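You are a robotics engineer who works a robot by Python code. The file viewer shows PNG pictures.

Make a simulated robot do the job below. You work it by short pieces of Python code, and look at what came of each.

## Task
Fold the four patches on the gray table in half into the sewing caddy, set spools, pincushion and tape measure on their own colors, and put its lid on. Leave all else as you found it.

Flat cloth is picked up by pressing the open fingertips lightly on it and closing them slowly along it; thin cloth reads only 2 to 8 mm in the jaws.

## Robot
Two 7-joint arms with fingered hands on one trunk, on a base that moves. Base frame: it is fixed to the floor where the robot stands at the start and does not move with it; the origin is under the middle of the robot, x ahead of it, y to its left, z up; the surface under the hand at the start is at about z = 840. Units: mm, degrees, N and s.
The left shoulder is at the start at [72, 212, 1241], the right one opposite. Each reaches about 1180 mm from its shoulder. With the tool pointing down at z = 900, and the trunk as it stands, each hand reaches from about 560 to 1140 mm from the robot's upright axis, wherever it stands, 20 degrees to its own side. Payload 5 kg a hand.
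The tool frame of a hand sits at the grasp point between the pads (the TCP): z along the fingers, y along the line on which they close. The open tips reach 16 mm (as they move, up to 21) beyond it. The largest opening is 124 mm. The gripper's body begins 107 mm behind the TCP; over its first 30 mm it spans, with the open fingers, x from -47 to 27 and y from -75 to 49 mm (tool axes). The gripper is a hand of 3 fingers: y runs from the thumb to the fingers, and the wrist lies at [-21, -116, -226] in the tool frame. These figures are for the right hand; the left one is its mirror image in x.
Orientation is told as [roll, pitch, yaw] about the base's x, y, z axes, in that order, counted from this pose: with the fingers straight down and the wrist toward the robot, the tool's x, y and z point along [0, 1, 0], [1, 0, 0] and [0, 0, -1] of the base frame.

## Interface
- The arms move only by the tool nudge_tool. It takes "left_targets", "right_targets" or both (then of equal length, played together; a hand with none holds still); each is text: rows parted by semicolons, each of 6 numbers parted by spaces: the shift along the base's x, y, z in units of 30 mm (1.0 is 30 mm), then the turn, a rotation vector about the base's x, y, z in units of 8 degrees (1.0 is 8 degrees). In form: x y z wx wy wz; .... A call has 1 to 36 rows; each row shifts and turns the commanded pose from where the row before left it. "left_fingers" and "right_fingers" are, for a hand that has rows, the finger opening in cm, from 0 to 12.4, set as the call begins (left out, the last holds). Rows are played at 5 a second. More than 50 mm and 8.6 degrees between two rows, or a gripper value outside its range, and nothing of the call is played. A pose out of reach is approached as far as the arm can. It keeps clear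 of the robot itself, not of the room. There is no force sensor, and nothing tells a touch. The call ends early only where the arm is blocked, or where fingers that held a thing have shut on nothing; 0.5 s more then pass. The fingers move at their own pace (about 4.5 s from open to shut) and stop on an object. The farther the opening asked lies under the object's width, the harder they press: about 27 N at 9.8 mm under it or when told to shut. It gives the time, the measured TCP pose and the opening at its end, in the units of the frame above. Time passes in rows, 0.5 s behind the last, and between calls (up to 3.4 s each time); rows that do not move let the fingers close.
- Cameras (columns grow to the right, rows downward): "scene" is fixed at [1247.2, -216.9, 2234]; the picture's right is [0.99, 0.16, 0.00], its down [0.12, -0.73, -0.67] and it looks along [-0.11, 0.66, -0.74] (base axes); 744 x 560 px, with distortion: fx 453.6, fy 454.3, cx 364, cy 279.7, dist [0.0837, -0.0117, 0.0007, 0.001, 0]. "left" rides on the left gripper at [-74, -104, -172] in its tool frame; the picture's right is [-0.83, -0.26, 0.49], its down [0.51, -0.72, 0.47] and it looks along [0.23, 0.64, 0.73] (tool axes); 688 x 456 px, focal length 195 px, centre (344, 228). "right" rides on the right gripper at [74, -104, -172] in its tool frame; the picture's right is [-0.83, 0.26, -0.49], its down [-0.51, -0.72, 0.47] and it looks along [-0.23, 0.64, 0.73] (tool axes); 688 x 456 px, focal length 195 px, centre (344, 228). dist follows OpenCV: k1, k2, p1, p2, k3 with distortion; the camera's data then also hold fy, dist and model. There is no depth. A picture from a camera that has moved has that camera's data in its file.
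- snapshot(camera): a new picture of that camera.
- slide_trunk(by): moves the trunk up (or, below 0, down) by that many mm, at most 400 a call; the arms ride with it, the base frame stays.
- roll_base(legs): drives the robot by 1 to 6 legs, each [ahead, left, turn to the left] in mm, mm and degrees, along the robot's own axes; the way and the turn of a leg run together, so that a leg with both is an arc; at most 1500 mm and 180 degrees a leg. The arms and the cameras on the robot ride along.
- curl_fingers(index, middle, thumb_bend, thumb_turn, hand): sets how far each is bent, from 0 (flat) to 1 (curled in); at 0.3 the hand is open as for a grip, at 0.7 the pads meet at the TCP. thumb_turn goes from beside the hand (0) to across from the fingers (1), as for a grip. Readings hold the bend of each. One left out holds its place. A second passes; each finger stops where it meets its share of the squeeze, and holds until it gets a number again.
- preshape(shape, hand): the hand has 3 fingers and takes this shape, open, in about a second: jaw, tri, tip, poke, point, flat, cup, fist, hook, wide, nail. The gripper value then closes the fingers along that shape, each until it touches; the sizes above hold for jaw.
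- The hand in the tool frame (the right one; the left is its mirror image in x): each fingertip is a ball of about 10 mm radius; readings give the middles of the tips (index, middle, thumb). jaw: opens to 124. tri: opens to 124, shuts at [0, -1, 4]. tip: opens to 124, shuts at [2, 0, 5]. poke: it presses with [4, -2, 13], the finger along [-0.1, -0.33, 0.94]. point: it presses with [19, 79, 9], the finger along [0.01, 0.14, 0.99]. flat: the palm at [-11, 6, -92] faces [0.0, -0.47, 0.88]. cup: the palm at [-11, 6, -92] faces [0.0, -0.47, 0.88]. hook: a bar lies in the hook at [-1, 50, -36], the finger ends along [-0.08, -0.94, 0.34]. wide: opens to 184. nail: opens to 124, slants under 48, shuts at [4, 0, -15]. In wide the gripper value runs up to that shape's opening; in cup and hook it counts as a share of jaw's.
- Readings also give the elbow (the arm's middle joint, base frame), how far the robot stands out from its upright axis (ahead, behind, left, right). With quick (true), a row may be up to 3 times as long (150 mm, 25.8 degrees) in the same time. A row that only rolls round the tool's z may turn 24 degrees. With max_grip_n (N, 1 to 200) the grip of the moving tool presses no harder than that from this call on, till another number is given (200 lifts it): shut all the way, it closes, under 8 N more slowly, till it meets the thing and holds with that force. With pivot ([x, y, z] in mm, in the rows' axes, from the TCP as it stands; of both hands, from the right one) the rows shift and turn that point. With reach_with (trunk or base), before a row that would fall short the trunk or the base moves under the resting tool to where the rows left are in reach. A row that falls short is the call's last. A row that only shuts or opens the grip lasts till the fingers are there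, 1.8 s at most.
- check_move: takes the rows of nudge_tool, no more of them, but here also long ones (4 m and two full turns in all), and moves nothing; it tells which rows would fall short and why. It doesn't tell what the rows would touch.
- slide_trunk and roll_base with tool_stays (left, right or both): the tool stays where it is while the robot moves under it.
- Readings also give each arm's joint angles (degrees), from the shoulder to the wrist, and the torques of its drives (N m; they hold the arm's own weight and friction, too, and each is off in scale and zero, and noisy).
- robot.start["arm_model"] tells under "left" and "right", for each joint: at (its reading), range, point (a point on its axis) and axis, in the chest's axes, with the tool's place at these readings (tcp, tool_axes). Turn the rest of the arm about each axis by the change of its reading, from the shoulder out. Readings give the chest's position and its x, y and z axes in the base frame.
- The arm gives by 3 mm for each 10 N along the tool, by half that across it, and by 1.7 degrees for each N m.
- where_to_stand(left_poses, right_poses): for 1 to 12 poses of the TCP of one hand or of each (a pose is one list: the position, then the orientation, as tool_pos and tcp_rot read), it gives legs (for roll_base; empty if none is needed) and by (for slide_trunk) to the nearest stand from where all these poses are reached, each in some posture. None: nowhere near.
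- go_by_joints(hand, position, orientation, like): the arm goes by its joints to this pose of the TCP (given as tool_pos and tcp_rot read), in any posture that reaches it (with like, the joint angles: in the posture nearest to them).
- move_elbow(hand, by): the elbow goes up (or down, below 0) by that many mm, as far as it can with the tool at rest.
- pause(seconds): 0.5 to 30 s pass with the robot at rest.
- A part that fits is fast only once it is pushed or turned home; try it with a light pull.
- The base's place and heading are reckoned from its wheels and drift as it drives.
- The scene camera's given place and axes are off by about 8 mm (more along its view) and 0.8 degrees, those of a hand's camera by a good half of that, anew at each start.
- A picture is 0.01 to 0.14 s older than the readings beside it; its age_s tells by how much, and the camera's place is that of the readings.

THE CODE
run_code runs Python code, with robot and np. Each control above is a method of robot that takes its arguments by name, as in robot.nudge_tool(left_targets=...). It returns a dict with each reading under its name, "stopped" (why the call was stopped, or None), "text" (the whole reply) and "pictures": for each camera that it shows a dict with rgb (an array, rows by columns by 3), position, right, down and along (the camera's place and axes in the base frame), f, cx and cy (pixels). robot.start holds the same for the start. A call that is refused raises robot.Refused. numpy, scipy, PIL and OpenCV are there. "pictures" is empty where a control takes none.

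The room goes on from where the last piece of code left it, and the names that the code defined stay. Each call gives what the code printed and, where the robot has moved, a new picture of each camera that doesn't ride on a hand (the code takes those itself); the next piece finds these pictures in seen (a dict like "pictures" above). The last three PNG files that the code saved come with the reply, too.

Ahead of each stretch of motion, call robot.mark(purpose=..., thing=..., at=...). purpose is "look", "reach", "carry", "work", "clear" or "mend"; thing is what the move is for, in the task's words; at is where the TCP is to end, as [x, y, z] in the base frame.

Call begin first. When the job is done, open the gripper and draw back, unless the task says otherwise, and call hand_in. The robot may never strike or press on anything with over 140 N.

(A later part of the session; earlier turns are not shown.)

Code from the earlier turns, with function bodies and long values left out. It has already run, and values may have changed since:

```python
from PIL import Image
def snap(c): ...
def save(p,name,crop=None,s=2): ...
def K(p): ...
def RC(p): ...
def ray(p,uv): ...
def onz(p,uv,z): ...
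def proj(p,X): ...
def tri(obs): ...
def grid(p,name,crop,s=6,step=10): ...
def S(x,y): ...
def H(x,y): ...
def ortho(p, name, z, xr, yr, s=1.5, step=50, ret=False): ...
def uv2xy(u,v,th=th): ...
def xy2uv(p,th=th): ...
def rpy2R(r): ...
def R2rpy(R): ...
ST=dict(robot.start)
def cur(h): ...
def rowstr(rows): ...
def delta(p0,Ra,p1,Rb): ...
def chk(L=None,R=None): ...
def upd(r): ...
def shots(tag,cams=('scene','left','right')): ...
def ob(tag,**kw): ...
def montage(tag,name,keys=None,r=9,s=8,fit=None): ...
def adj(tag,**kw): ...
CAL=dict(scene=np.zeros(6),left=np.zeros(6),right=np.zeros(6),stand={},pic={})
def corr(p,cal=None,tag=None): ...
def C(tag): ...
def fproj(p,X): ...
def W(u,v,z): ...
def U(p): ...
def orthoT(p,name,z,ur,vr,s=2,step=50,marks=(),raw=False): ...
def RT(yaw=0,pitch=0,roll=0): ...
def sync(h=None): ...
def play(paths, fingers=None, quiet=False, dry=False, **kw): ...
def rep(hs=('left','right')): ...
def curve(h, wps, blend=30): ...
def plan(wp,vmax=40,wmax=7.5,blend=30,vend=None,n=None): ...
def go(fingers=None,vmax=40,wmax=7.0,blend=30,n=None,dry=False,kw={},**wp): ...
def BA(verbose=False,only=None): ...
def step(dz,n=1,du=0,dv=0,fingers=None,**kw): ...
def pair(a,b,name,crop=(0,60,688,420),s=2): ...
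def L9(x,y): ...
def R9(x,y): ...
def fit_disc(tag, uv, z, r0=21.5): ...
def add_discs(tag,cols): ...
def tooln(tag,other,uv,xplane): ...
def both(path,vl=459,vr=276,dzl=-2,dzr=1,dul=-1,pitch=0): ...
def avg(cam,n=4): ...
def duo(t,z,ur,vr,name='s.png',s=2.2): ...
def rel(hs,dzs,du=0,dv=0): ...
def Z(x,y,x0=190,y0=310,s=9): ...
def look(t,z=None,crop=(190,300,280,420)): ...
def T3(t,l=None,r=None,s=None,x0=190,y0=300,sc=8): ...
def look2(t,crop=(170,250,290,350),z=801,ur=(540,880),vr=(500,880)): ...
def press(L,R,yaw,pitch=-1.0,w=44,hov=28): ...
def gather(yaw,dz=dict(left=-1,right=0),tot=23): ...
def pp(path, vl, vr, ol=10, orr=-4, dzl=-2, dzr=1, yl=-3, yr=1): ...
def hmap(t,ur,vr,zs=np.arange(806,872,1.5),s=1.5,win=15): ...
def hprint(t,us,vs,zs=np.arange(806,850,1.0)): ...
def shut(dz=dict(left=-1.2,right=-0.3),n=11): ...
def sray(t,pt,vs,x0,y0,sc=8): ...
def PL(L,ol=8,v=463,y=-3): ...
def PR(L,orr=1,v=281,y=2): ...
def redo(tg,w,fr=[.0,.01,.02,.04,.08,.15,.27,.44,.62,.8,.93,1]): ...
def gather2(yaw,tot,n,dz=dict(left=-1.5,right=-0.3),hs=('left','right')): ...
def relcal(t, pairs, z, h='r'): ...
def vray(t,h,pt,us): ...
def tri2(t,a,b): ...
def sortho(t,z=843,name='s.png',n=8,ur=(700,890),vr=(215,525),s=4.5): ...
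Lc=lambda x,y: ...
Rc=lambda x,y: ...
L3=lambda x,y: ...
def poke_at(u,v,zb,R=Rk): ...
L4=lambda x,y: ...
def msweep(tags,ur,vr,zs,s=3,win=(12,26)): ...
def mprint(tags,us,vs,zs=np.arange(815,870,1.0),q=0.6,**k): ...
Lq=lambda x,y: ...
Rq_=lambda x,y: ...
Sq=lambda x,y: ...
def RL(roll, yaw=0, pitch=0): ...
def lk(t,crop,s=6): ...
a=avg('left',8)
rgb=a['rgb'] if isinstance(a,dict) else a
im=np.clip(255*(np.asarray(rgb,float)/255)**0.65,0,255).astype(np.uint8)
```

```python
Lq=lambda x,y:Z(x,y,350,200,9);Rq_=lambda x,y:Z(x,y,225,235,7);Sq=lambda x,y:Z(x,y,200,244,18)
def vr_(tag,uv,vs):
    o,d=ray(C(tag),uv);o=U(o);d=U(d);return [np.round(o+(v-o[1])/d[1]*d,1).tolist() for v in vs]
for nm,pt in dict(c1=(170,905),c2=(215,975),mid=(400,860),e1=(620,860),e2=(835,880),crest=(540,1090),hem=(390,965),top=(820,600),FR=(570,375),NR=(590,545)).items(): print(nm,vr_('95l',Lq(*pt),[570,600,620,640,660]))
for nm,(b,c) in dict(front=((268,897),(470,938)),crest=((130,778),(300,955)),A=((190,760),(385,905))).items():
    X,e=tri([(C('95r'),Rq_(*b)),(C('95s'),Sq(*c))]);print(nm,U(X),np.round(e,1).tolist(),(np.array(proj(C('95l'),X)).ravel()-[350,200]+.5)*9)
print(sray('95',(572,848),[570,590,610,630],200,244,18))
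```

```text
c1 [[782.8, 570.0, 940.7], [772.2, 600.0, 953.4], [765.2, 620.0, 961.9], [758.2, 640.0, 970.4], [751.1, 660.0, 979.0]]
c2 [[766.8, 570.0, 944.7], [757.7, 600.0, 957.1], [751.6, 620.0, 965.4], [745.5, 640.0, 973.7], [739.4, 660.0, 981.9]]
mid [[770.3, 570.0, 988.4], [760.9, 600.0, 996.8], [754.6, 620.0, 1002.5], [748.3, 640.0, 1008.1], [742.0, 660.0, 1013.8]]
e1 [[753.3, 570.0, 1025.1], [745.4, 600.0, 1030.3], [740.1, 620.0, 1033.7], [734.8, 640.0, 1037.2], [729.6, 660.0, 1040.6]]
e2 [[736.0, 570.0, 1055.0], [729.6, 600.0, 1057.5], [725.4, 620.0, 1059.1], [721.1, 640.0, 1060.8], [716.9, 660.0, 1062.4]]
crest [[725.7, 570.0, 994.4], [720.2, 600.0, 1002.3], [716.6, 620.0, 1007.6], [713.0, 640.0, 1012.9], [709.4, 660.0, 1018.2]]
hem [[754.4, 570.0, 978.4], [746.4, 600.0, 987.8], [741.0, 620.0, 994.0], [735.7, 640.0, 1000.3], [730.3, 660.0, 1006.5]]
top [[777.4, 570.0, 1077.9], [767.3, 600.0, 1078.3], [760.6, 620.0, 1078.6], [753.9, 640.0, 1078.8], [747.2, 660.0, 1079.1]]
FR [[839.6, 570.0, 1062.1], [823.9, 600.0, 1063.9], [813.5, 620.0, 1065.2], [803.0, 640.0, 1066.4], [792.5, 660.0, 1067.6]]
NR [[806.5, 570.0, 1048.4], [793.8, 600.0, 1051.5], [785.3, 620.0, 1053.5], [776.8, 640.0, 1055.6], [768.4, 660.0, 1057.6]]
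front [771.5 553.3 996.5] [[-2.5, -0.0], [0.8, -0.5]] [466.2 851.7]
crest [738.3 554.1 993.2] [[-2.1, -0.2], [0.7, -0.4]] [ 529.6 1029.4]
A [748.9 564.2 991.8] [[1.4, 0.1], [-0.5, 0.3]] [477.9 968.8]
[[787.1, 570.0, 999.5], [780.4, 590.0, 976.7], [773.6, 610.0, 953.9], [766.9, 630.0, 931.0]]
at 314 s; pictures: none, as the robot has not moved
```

```python
robot.mark(purpose='mend',thing='red patch',at=W(782,668,972).tolist())
go(left=[(W(782,668,972),RL(-92,4))],vmax=22,wmax=4)
lk('96',(170,200,290,340),8)
def bright(cam,name,crop,s,n=8,g=0.65):
    a=avg(cam,n);rgb=a['rgb'] if isinstance(a,dict) else a
    im=np.clip(255*(np.asarray(rgb,float)/255)**g,0,255).astype(np.uint8)
    Image.fromarray(im).crop(crop).resize((int((crop[2]-crop[0])*s),int((crop[3]-crop[1])*s)),Image.BICUBIC).save(name)
bright('left','s.png',(330,190,540,350),7)
print(U(C('96l')['position']))
```

```text
left t 315.2 uvz [783.4 667.2 972.6] err [ 1.4 -0.8  0.6] rot [ 0.  -0.1 -0.2] w 54.6 tips [[-8.0, 36.9, 4.9], [15.1, 36.9, 4.7], [0.3, -38.9, 3.9]] tipz [980.8 957.7 972.4] 
   tq [35.72, 9.82, 10.6, 13.82, 0.31, 0.26, -0.01] q [61.3, 37.9, -47.2, 96.7, 119.7, -9.5, 21.4]
[ 666.8  837.9 1038.3]
at 315 s; pictures: scene, l.png, r.png, s.png
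```

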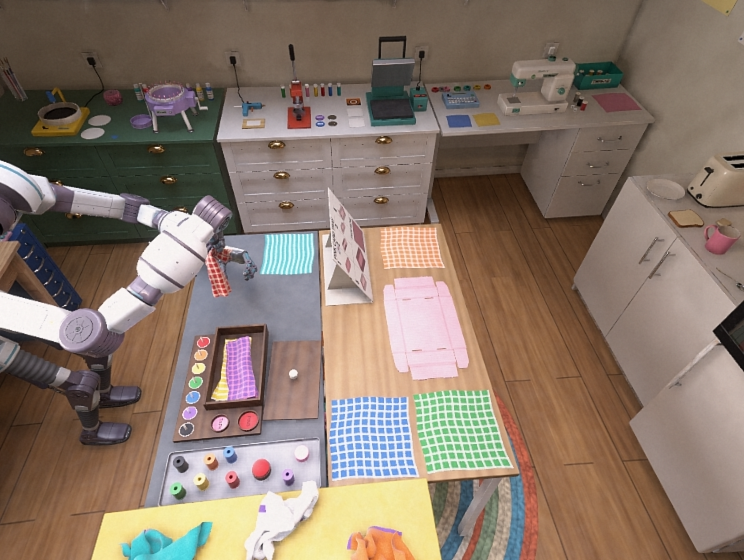

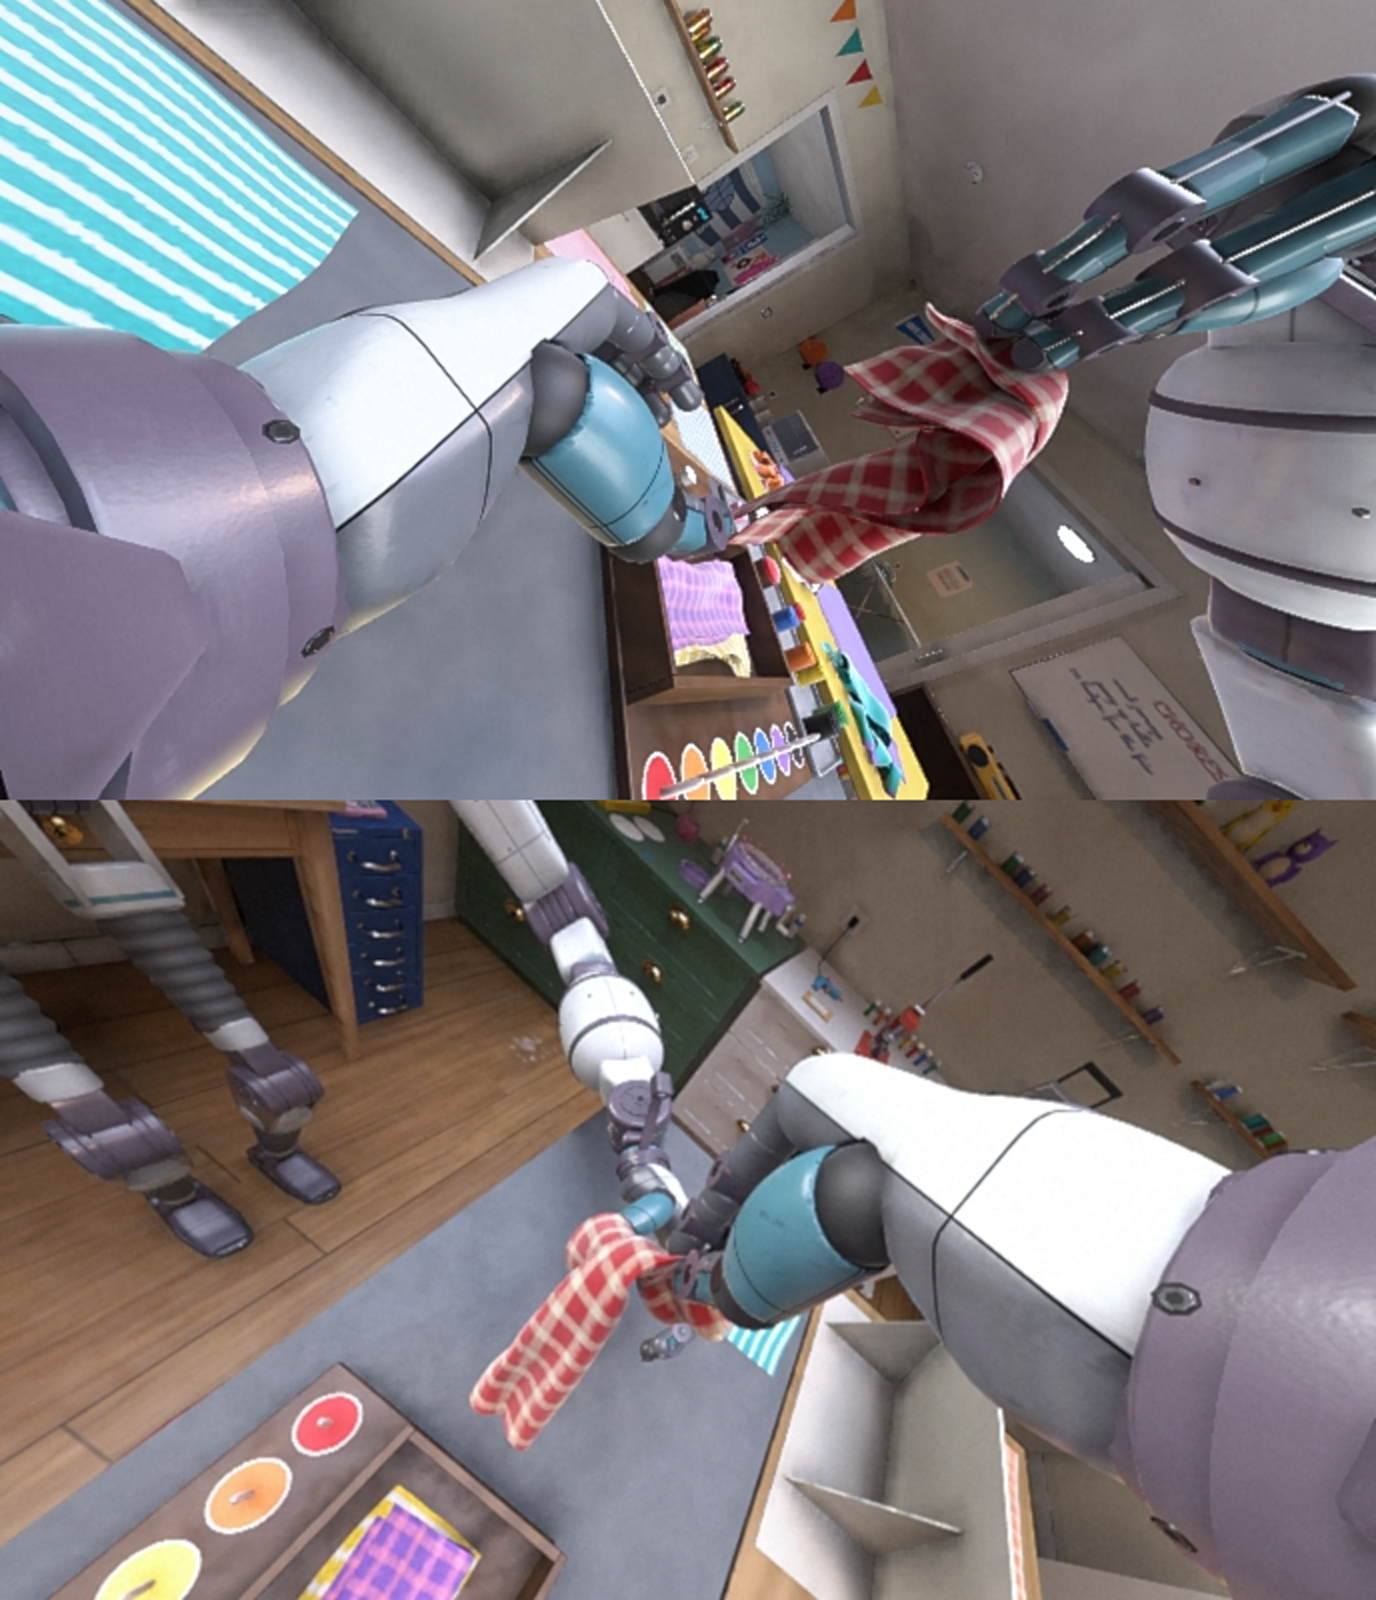

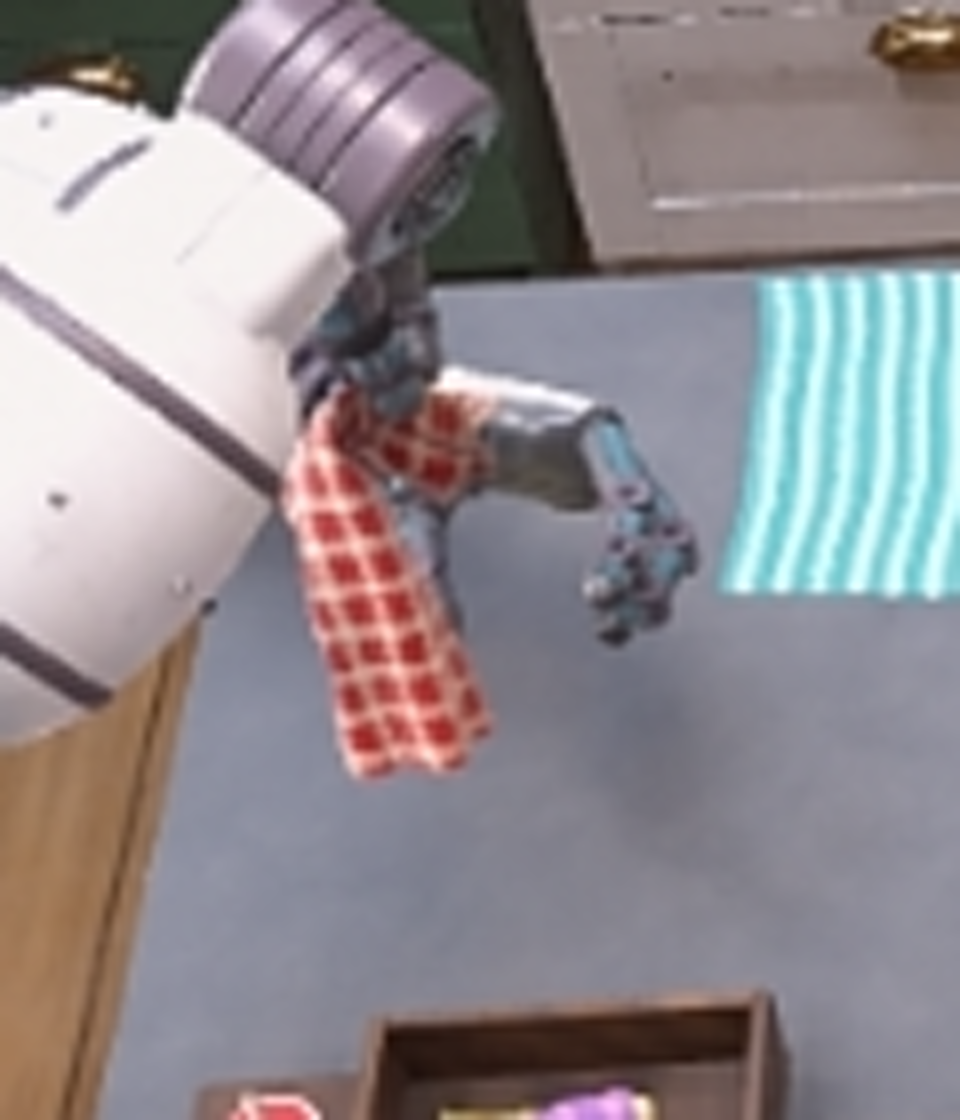

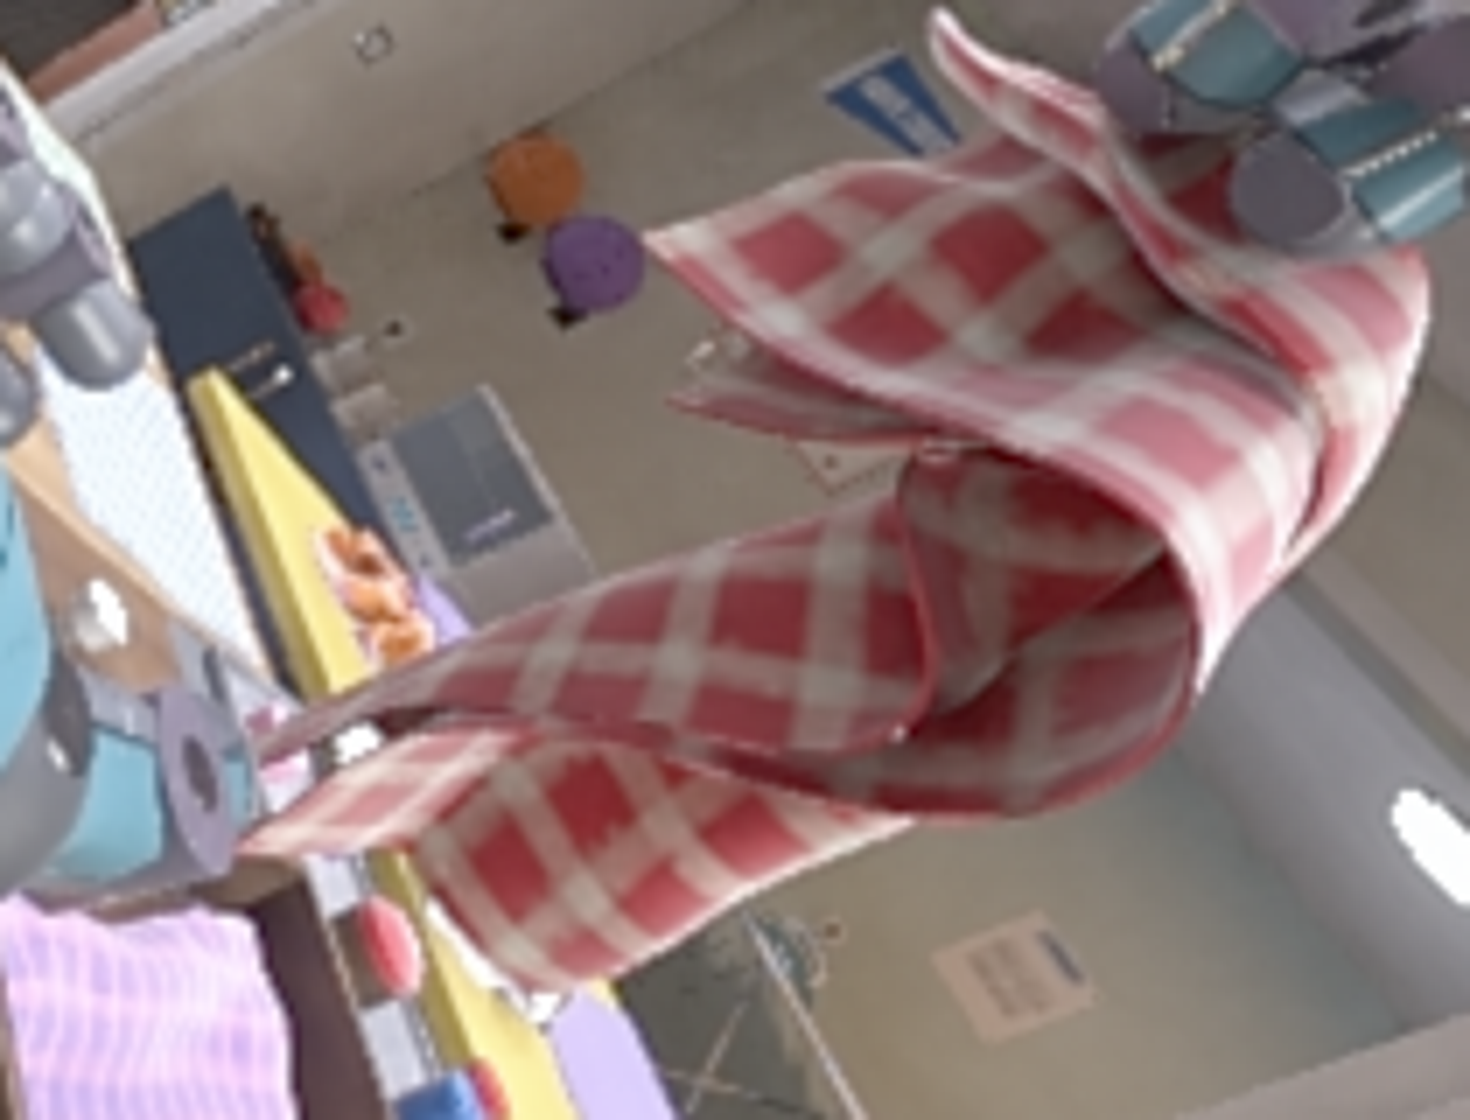

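```python
L6=lambda x,y:Z(x,y,330,190,7)
for nm,(a,b) in dict(Fc=((215,975),(238,852)),Nk=((835,880),(900,735)),N3=((780,830),(835,690)),N2=((630,800),(675,665)),N1=((505,805),(550,665)),FR=((570,375),(645,235)),NR=((590,545),(668,402)),crest=((540,1090),(545,990)),Fe=((650,905),(690,755)),hemF=((380,965),(405,848))).items():
    X,e=tri([(C('95l'),Lq(*a)),(C('96l'),L6(*b))]);print(nm,np.round(U(X),1),np.round(e,1).tolist())
for v in (600,620,640,660):
    o,d=ray(C('95l'),Lq(170,905));ou,du=U(o),U(d);X=o+(v-ou[1])/du[1]*d
    print(v,U(X),(np.array(proj(C('96l'),X)).ravel()-[330,190]+.5)*7)
```

```text
Fc [758.3 595.3 955.9] [[0.5, 0.3], [-0.7, -0.4]]
Nk [ 722.3  633.1 1060.3] [[0.2, 0.2], [-0.3, -0.2]]
N3 [ 732.   628.2 1057. ] [[0.2, 0.2], [-0.3, -0.2]]
N2 [ 745.6  623.9 1040.1] [[0.3, 0.2], [-0.4, -0.3]]
N1 [ 751.5  629.  1024. ] [[0.3, 0.2], [-0.4, -0.3]]
FR [ 793.7  656.5 1067.8] [[0.5, 0.2], [-0.6, -0.3]]
NR [ 771.3  649.9 1057.3] [[1.0, 0.6], [-1.2, -0.7]]
crest [726.  564.5 993.2] [[0.3, 0.4], [-0.4, -0.5]]
Fe [ 730.8  629.8 1036. ] [[-0.3, -0.2], [0.3, 0.3]]
hemF [747.3 595.7 985.4] [[0.6, 0.4], [-0.7, -0.6]]
600 [772.2 600.  953.4] [190.1 776.2]
620 [765.2 620.  961.9] [194.1 763. ]
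640 [758.2 640.  970.4] [198.9 747.2]
660 [751.1 660.  979. ] [204.7 728.1]
at 315 s; pictures: none, as the robot has not moved
```

```python
robot.mark(purpose='mend',thing='red patch',at=W(754,652,970).tolist())
go(left=[(W(754,652,970),RL(-100,25))],fingers=dict(left=30),vmax=12,wmax=4.5)
lk('97',(185,225,265,315),12)
bright('left','s.png',(310,170,520,330),7)
print(U(C('97l')['position']))
```

```text
left t 317.1 uvz [754.8 651.4 969.8] err [ 0.8 -0.6 -0.2] rot [ 0.1  0.1 -0.1] w 31.1 tips [[-7.4, 25.1, 5.1], [14.8, 25.0, 4.5], [0.0, -25.8, 2.7]] tipz [978.  956.  970.3] 
   tq [31.75, 7.64, 9.78, 14.24, -0.87, -0.26, -0.05] q [59.1, 38.2, -57.8, 107.4, 124.5, 27.5, 15.8]
[ 581.5  774.9 1010.4]
at 317 s; pictures: scene, l.png, r.png, s.png
```

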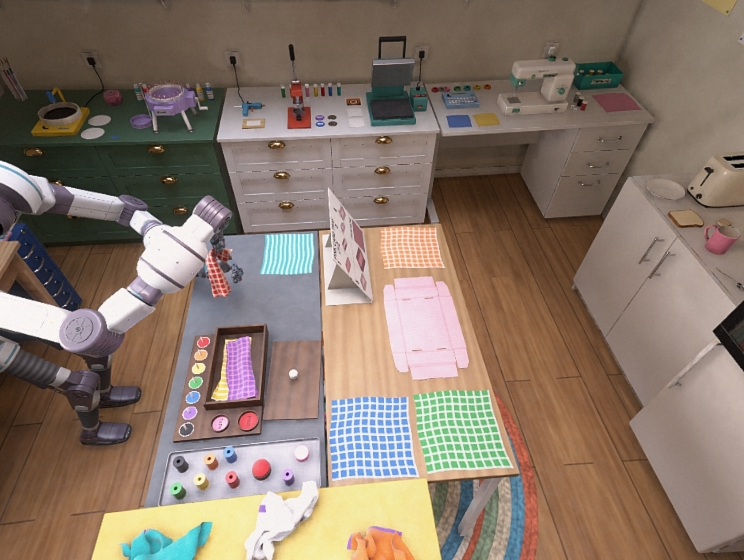

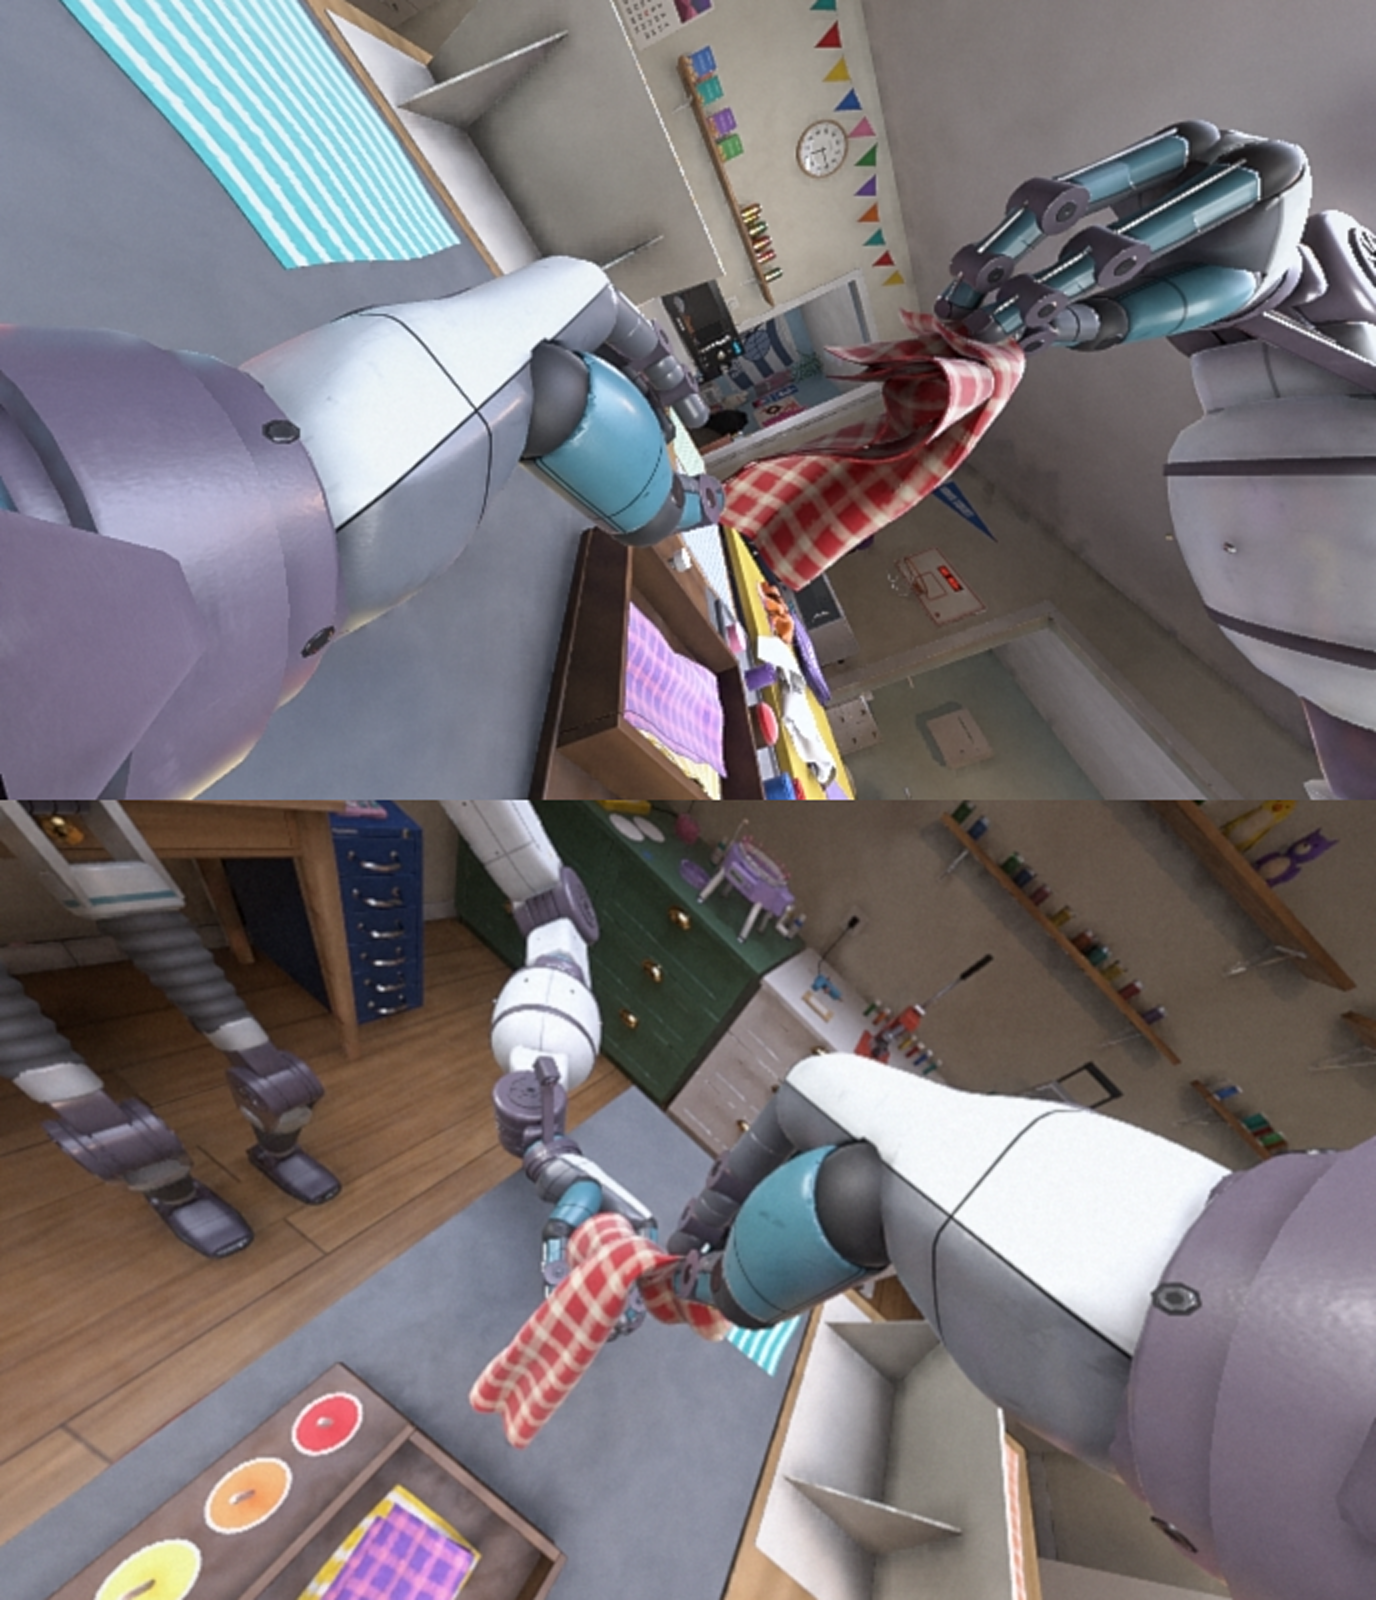

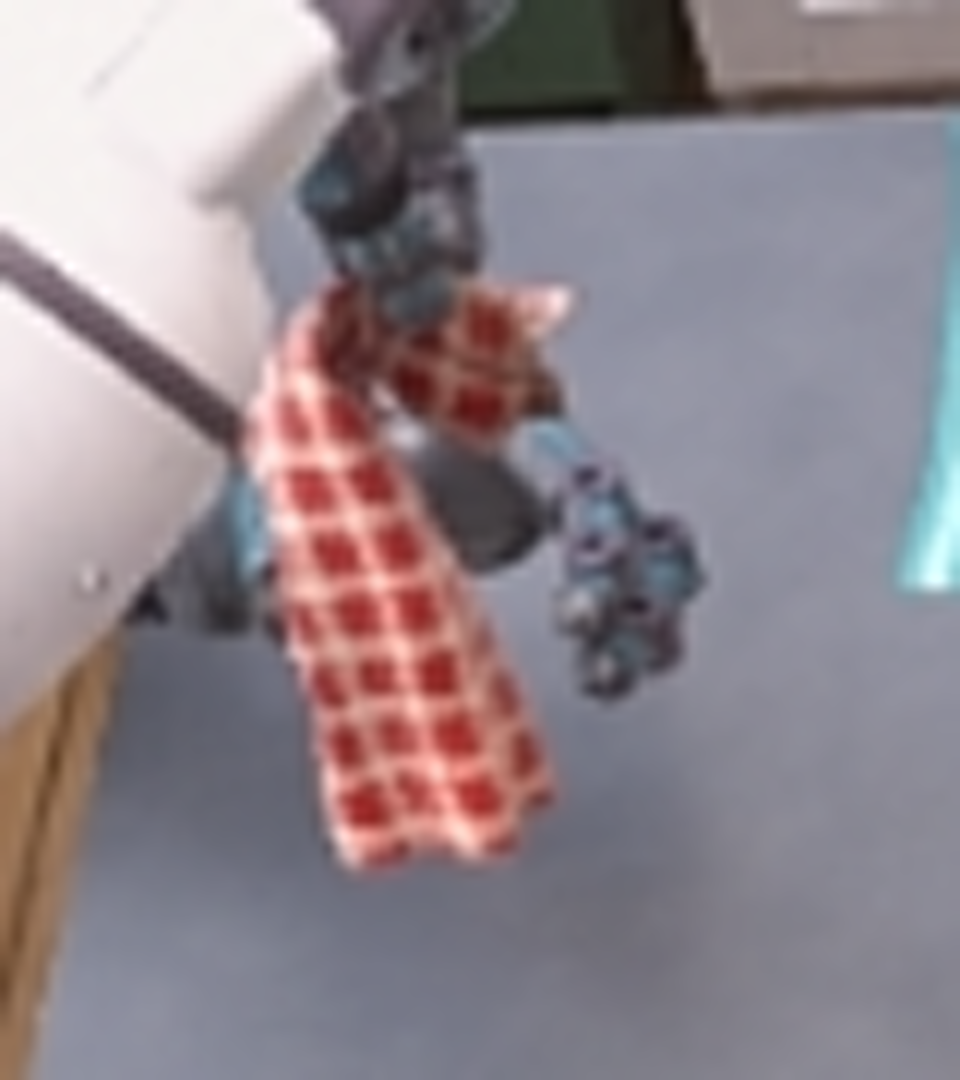

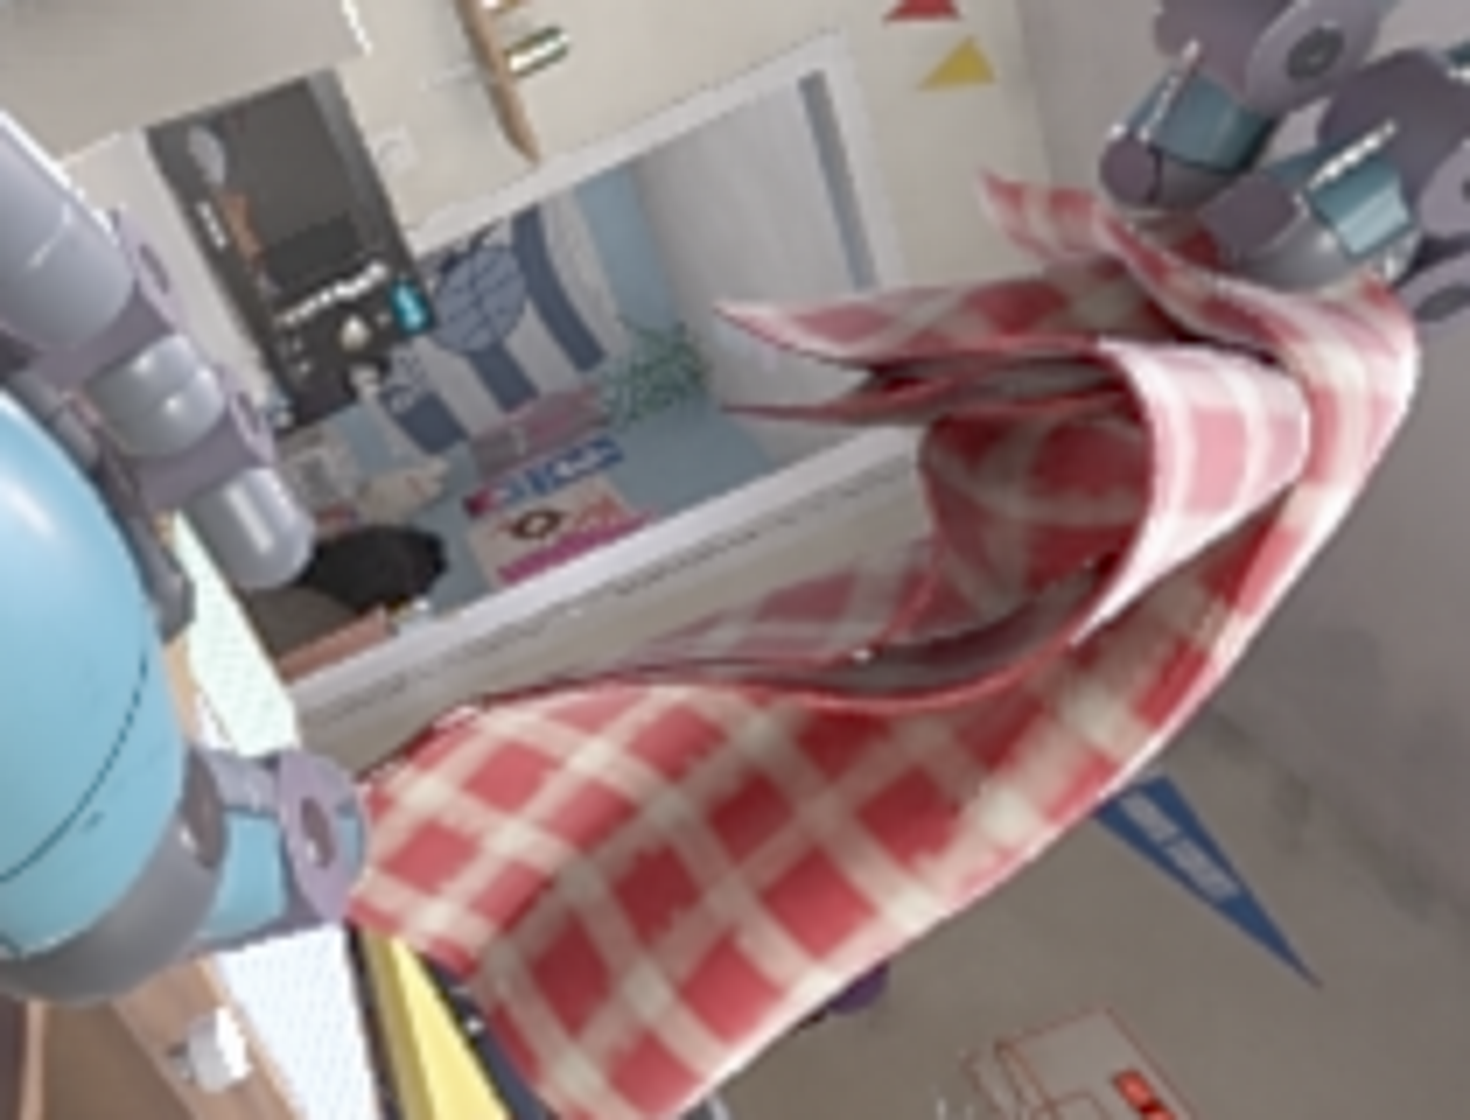

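```python
L7=lambda x,y:Z(x,y,310,170,7)
for nm,(a,b) in dict(FR=((645,235),(718,308)),NR=((668,402),(722,408)),Nk=((900,735),(862,655))).items():
    X,e=tri([(C('96l'),L6(*a)),(C('97l'),L7(*b))]);print(nm,np.round(U(X),1),np.round(e,1).tolist())
def curve3(ta,pa,tb,pb):
    pb=np.array(pb,float);out=[]
    for p in pa:
        best=None
        for i in range(len(pb)-1):
            for f in np.linspace(0,1,21):
                X,e=tri([(C(ta),p),(C(tb),pb[i]*(1-f)+pb[i+1]*f)]);e=np.abs(e).max()
                if best is None or e<best[0]:best=(e,X)
        out.append((np.round(U(best[1]),1).tolist(),round(best[0],1)))
    return out
F97=[(310,850),(365,790),(440,722),(520,692),(620,680),(720,685),(860,710),(960,700)];N97=[(305,835),(360,775),(440,715),(520,685),(640,668),(760,660),(862,655)]
print('F',curve3('96l',[L6(*p) for p in [(238,852),(300,795),(360,755),(420,728),(540,735),(690,755),(800,790)]],'97l',[L7(*p) for p in F97]))
print('N',curve3('96l',[L6(*p) for p in [(195,770),(262,760),(330,728),(420,708),(560,718),(700,745),(830,752)]],'97l',[L7(*p) for p in N97]))
bright('left','s.png',(345,255,425,330),16,n=10,g=0.75)
pq,Rq=cur('left');print([U(pq+Rq@np.array(t)) for t in ST['left_fingertips']])
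```

```text
FR [ 795.6  652.9 1068.5] [[-0.2, 0.1], [0.2, -0.1]]
NR [ 769.7  650.7 1057.5] [[-0.4, 0.1], [0.3, -0.1]]
Nk [ 721.8  637.4 1056.3] [[-4.5, 0.7], [4.2, -1.0]]
F [([748.0, 619.8, 966.7], np.float64(1.6)), ([751.9, 621.5, 978.4], np.float64(0.1)), ([751.0, 628.2, 991.6], np.float64(0.1)), ([749.8, 631.0, 1002.4], np.float64(0.1)), ([739.8, 635.9, 1018.8], np.float64(0.1)), ([729.5, 634.8, 1036.0], np.float64(0.1)), ([720.6, 633.9, 1045.9], np.float64(0.2))]
N [([770.0, 603.9, 960.0], np.float64(2.9)), ([764.5, 610.7, 971.0], np.float64(0.0)), ([760.0, 621.1, 986.9], np.float64(0.1)), ([753.3, 629.2, 1003.3], np.float64(0.1)), ([740.9, 635.2, 1022.7], np.float64(0.1)), ([728.9, 639.2, 1037.6], np.float64(0.2)), ([722.0, 638.6, 1051.4], np.float64(0.1))]
[array([779.1, 658.5, 978. ]), array([780.4, 655.6, 956. ]), array([732.5, 638.1, 970.3])]
at 317 s; pictures: s.png
```

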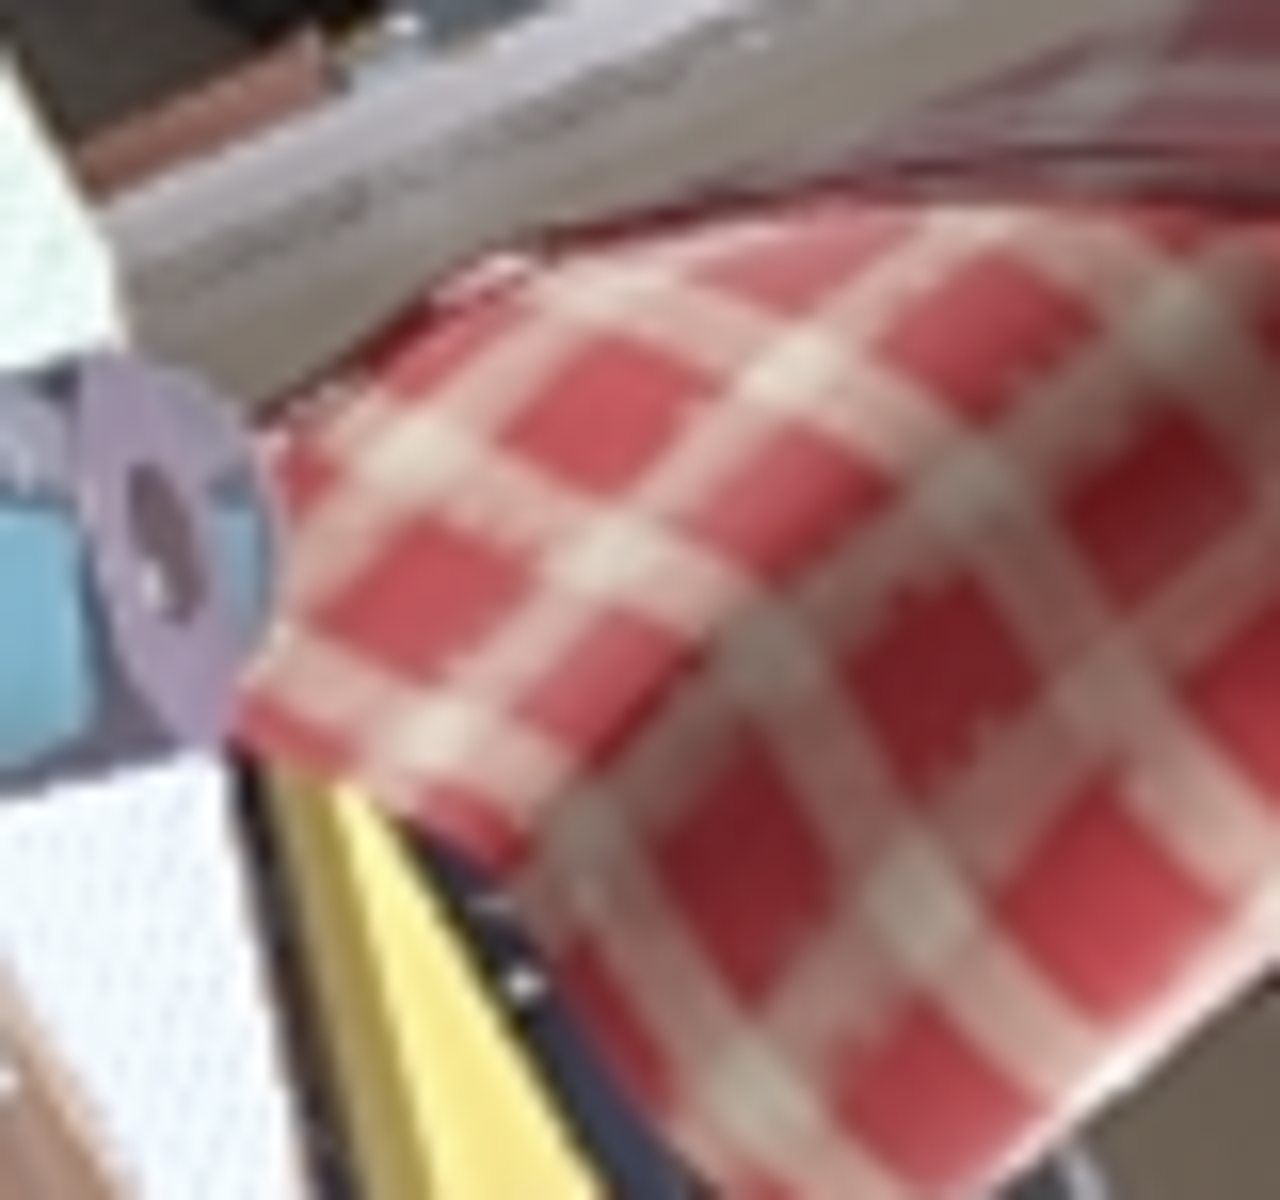

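```python
robot.mark(purpose='mend',thing='red patch',at=W(758,615.5,994).tolist())
go(left=[(W(751,638,984),RL(-105,22)),(W(758,615.5,994),RL(-107,20))],fingers=dict(left=37),vmax=9,wmax=3,blend=8)
lk('98',(185,225,265,315),12)
bright('left','s.png',(310,170,520,330),7)
```

```text
left t 318.8 uvz [758.9 614.3 994.2] err [ 0.9 -1.2  0.2] rot [0.1 0.3 0.1] w 37.1 tips [[-9.1, 27.8, 4.9], [15.6, 28.5, 5.7], [0.3, -28.4, 3.1]] tipz [1004.2  980.8  994.9] 
   tq [31.91, 5.18, 9.2, 15.19, -0.54, 0.11, -0.04] q [56.9, 31.7, -52.7, 103.7, 112.5, 20.7, 27.0]
at 319 s; pictures: scene, l.png, r.png, s.png
```

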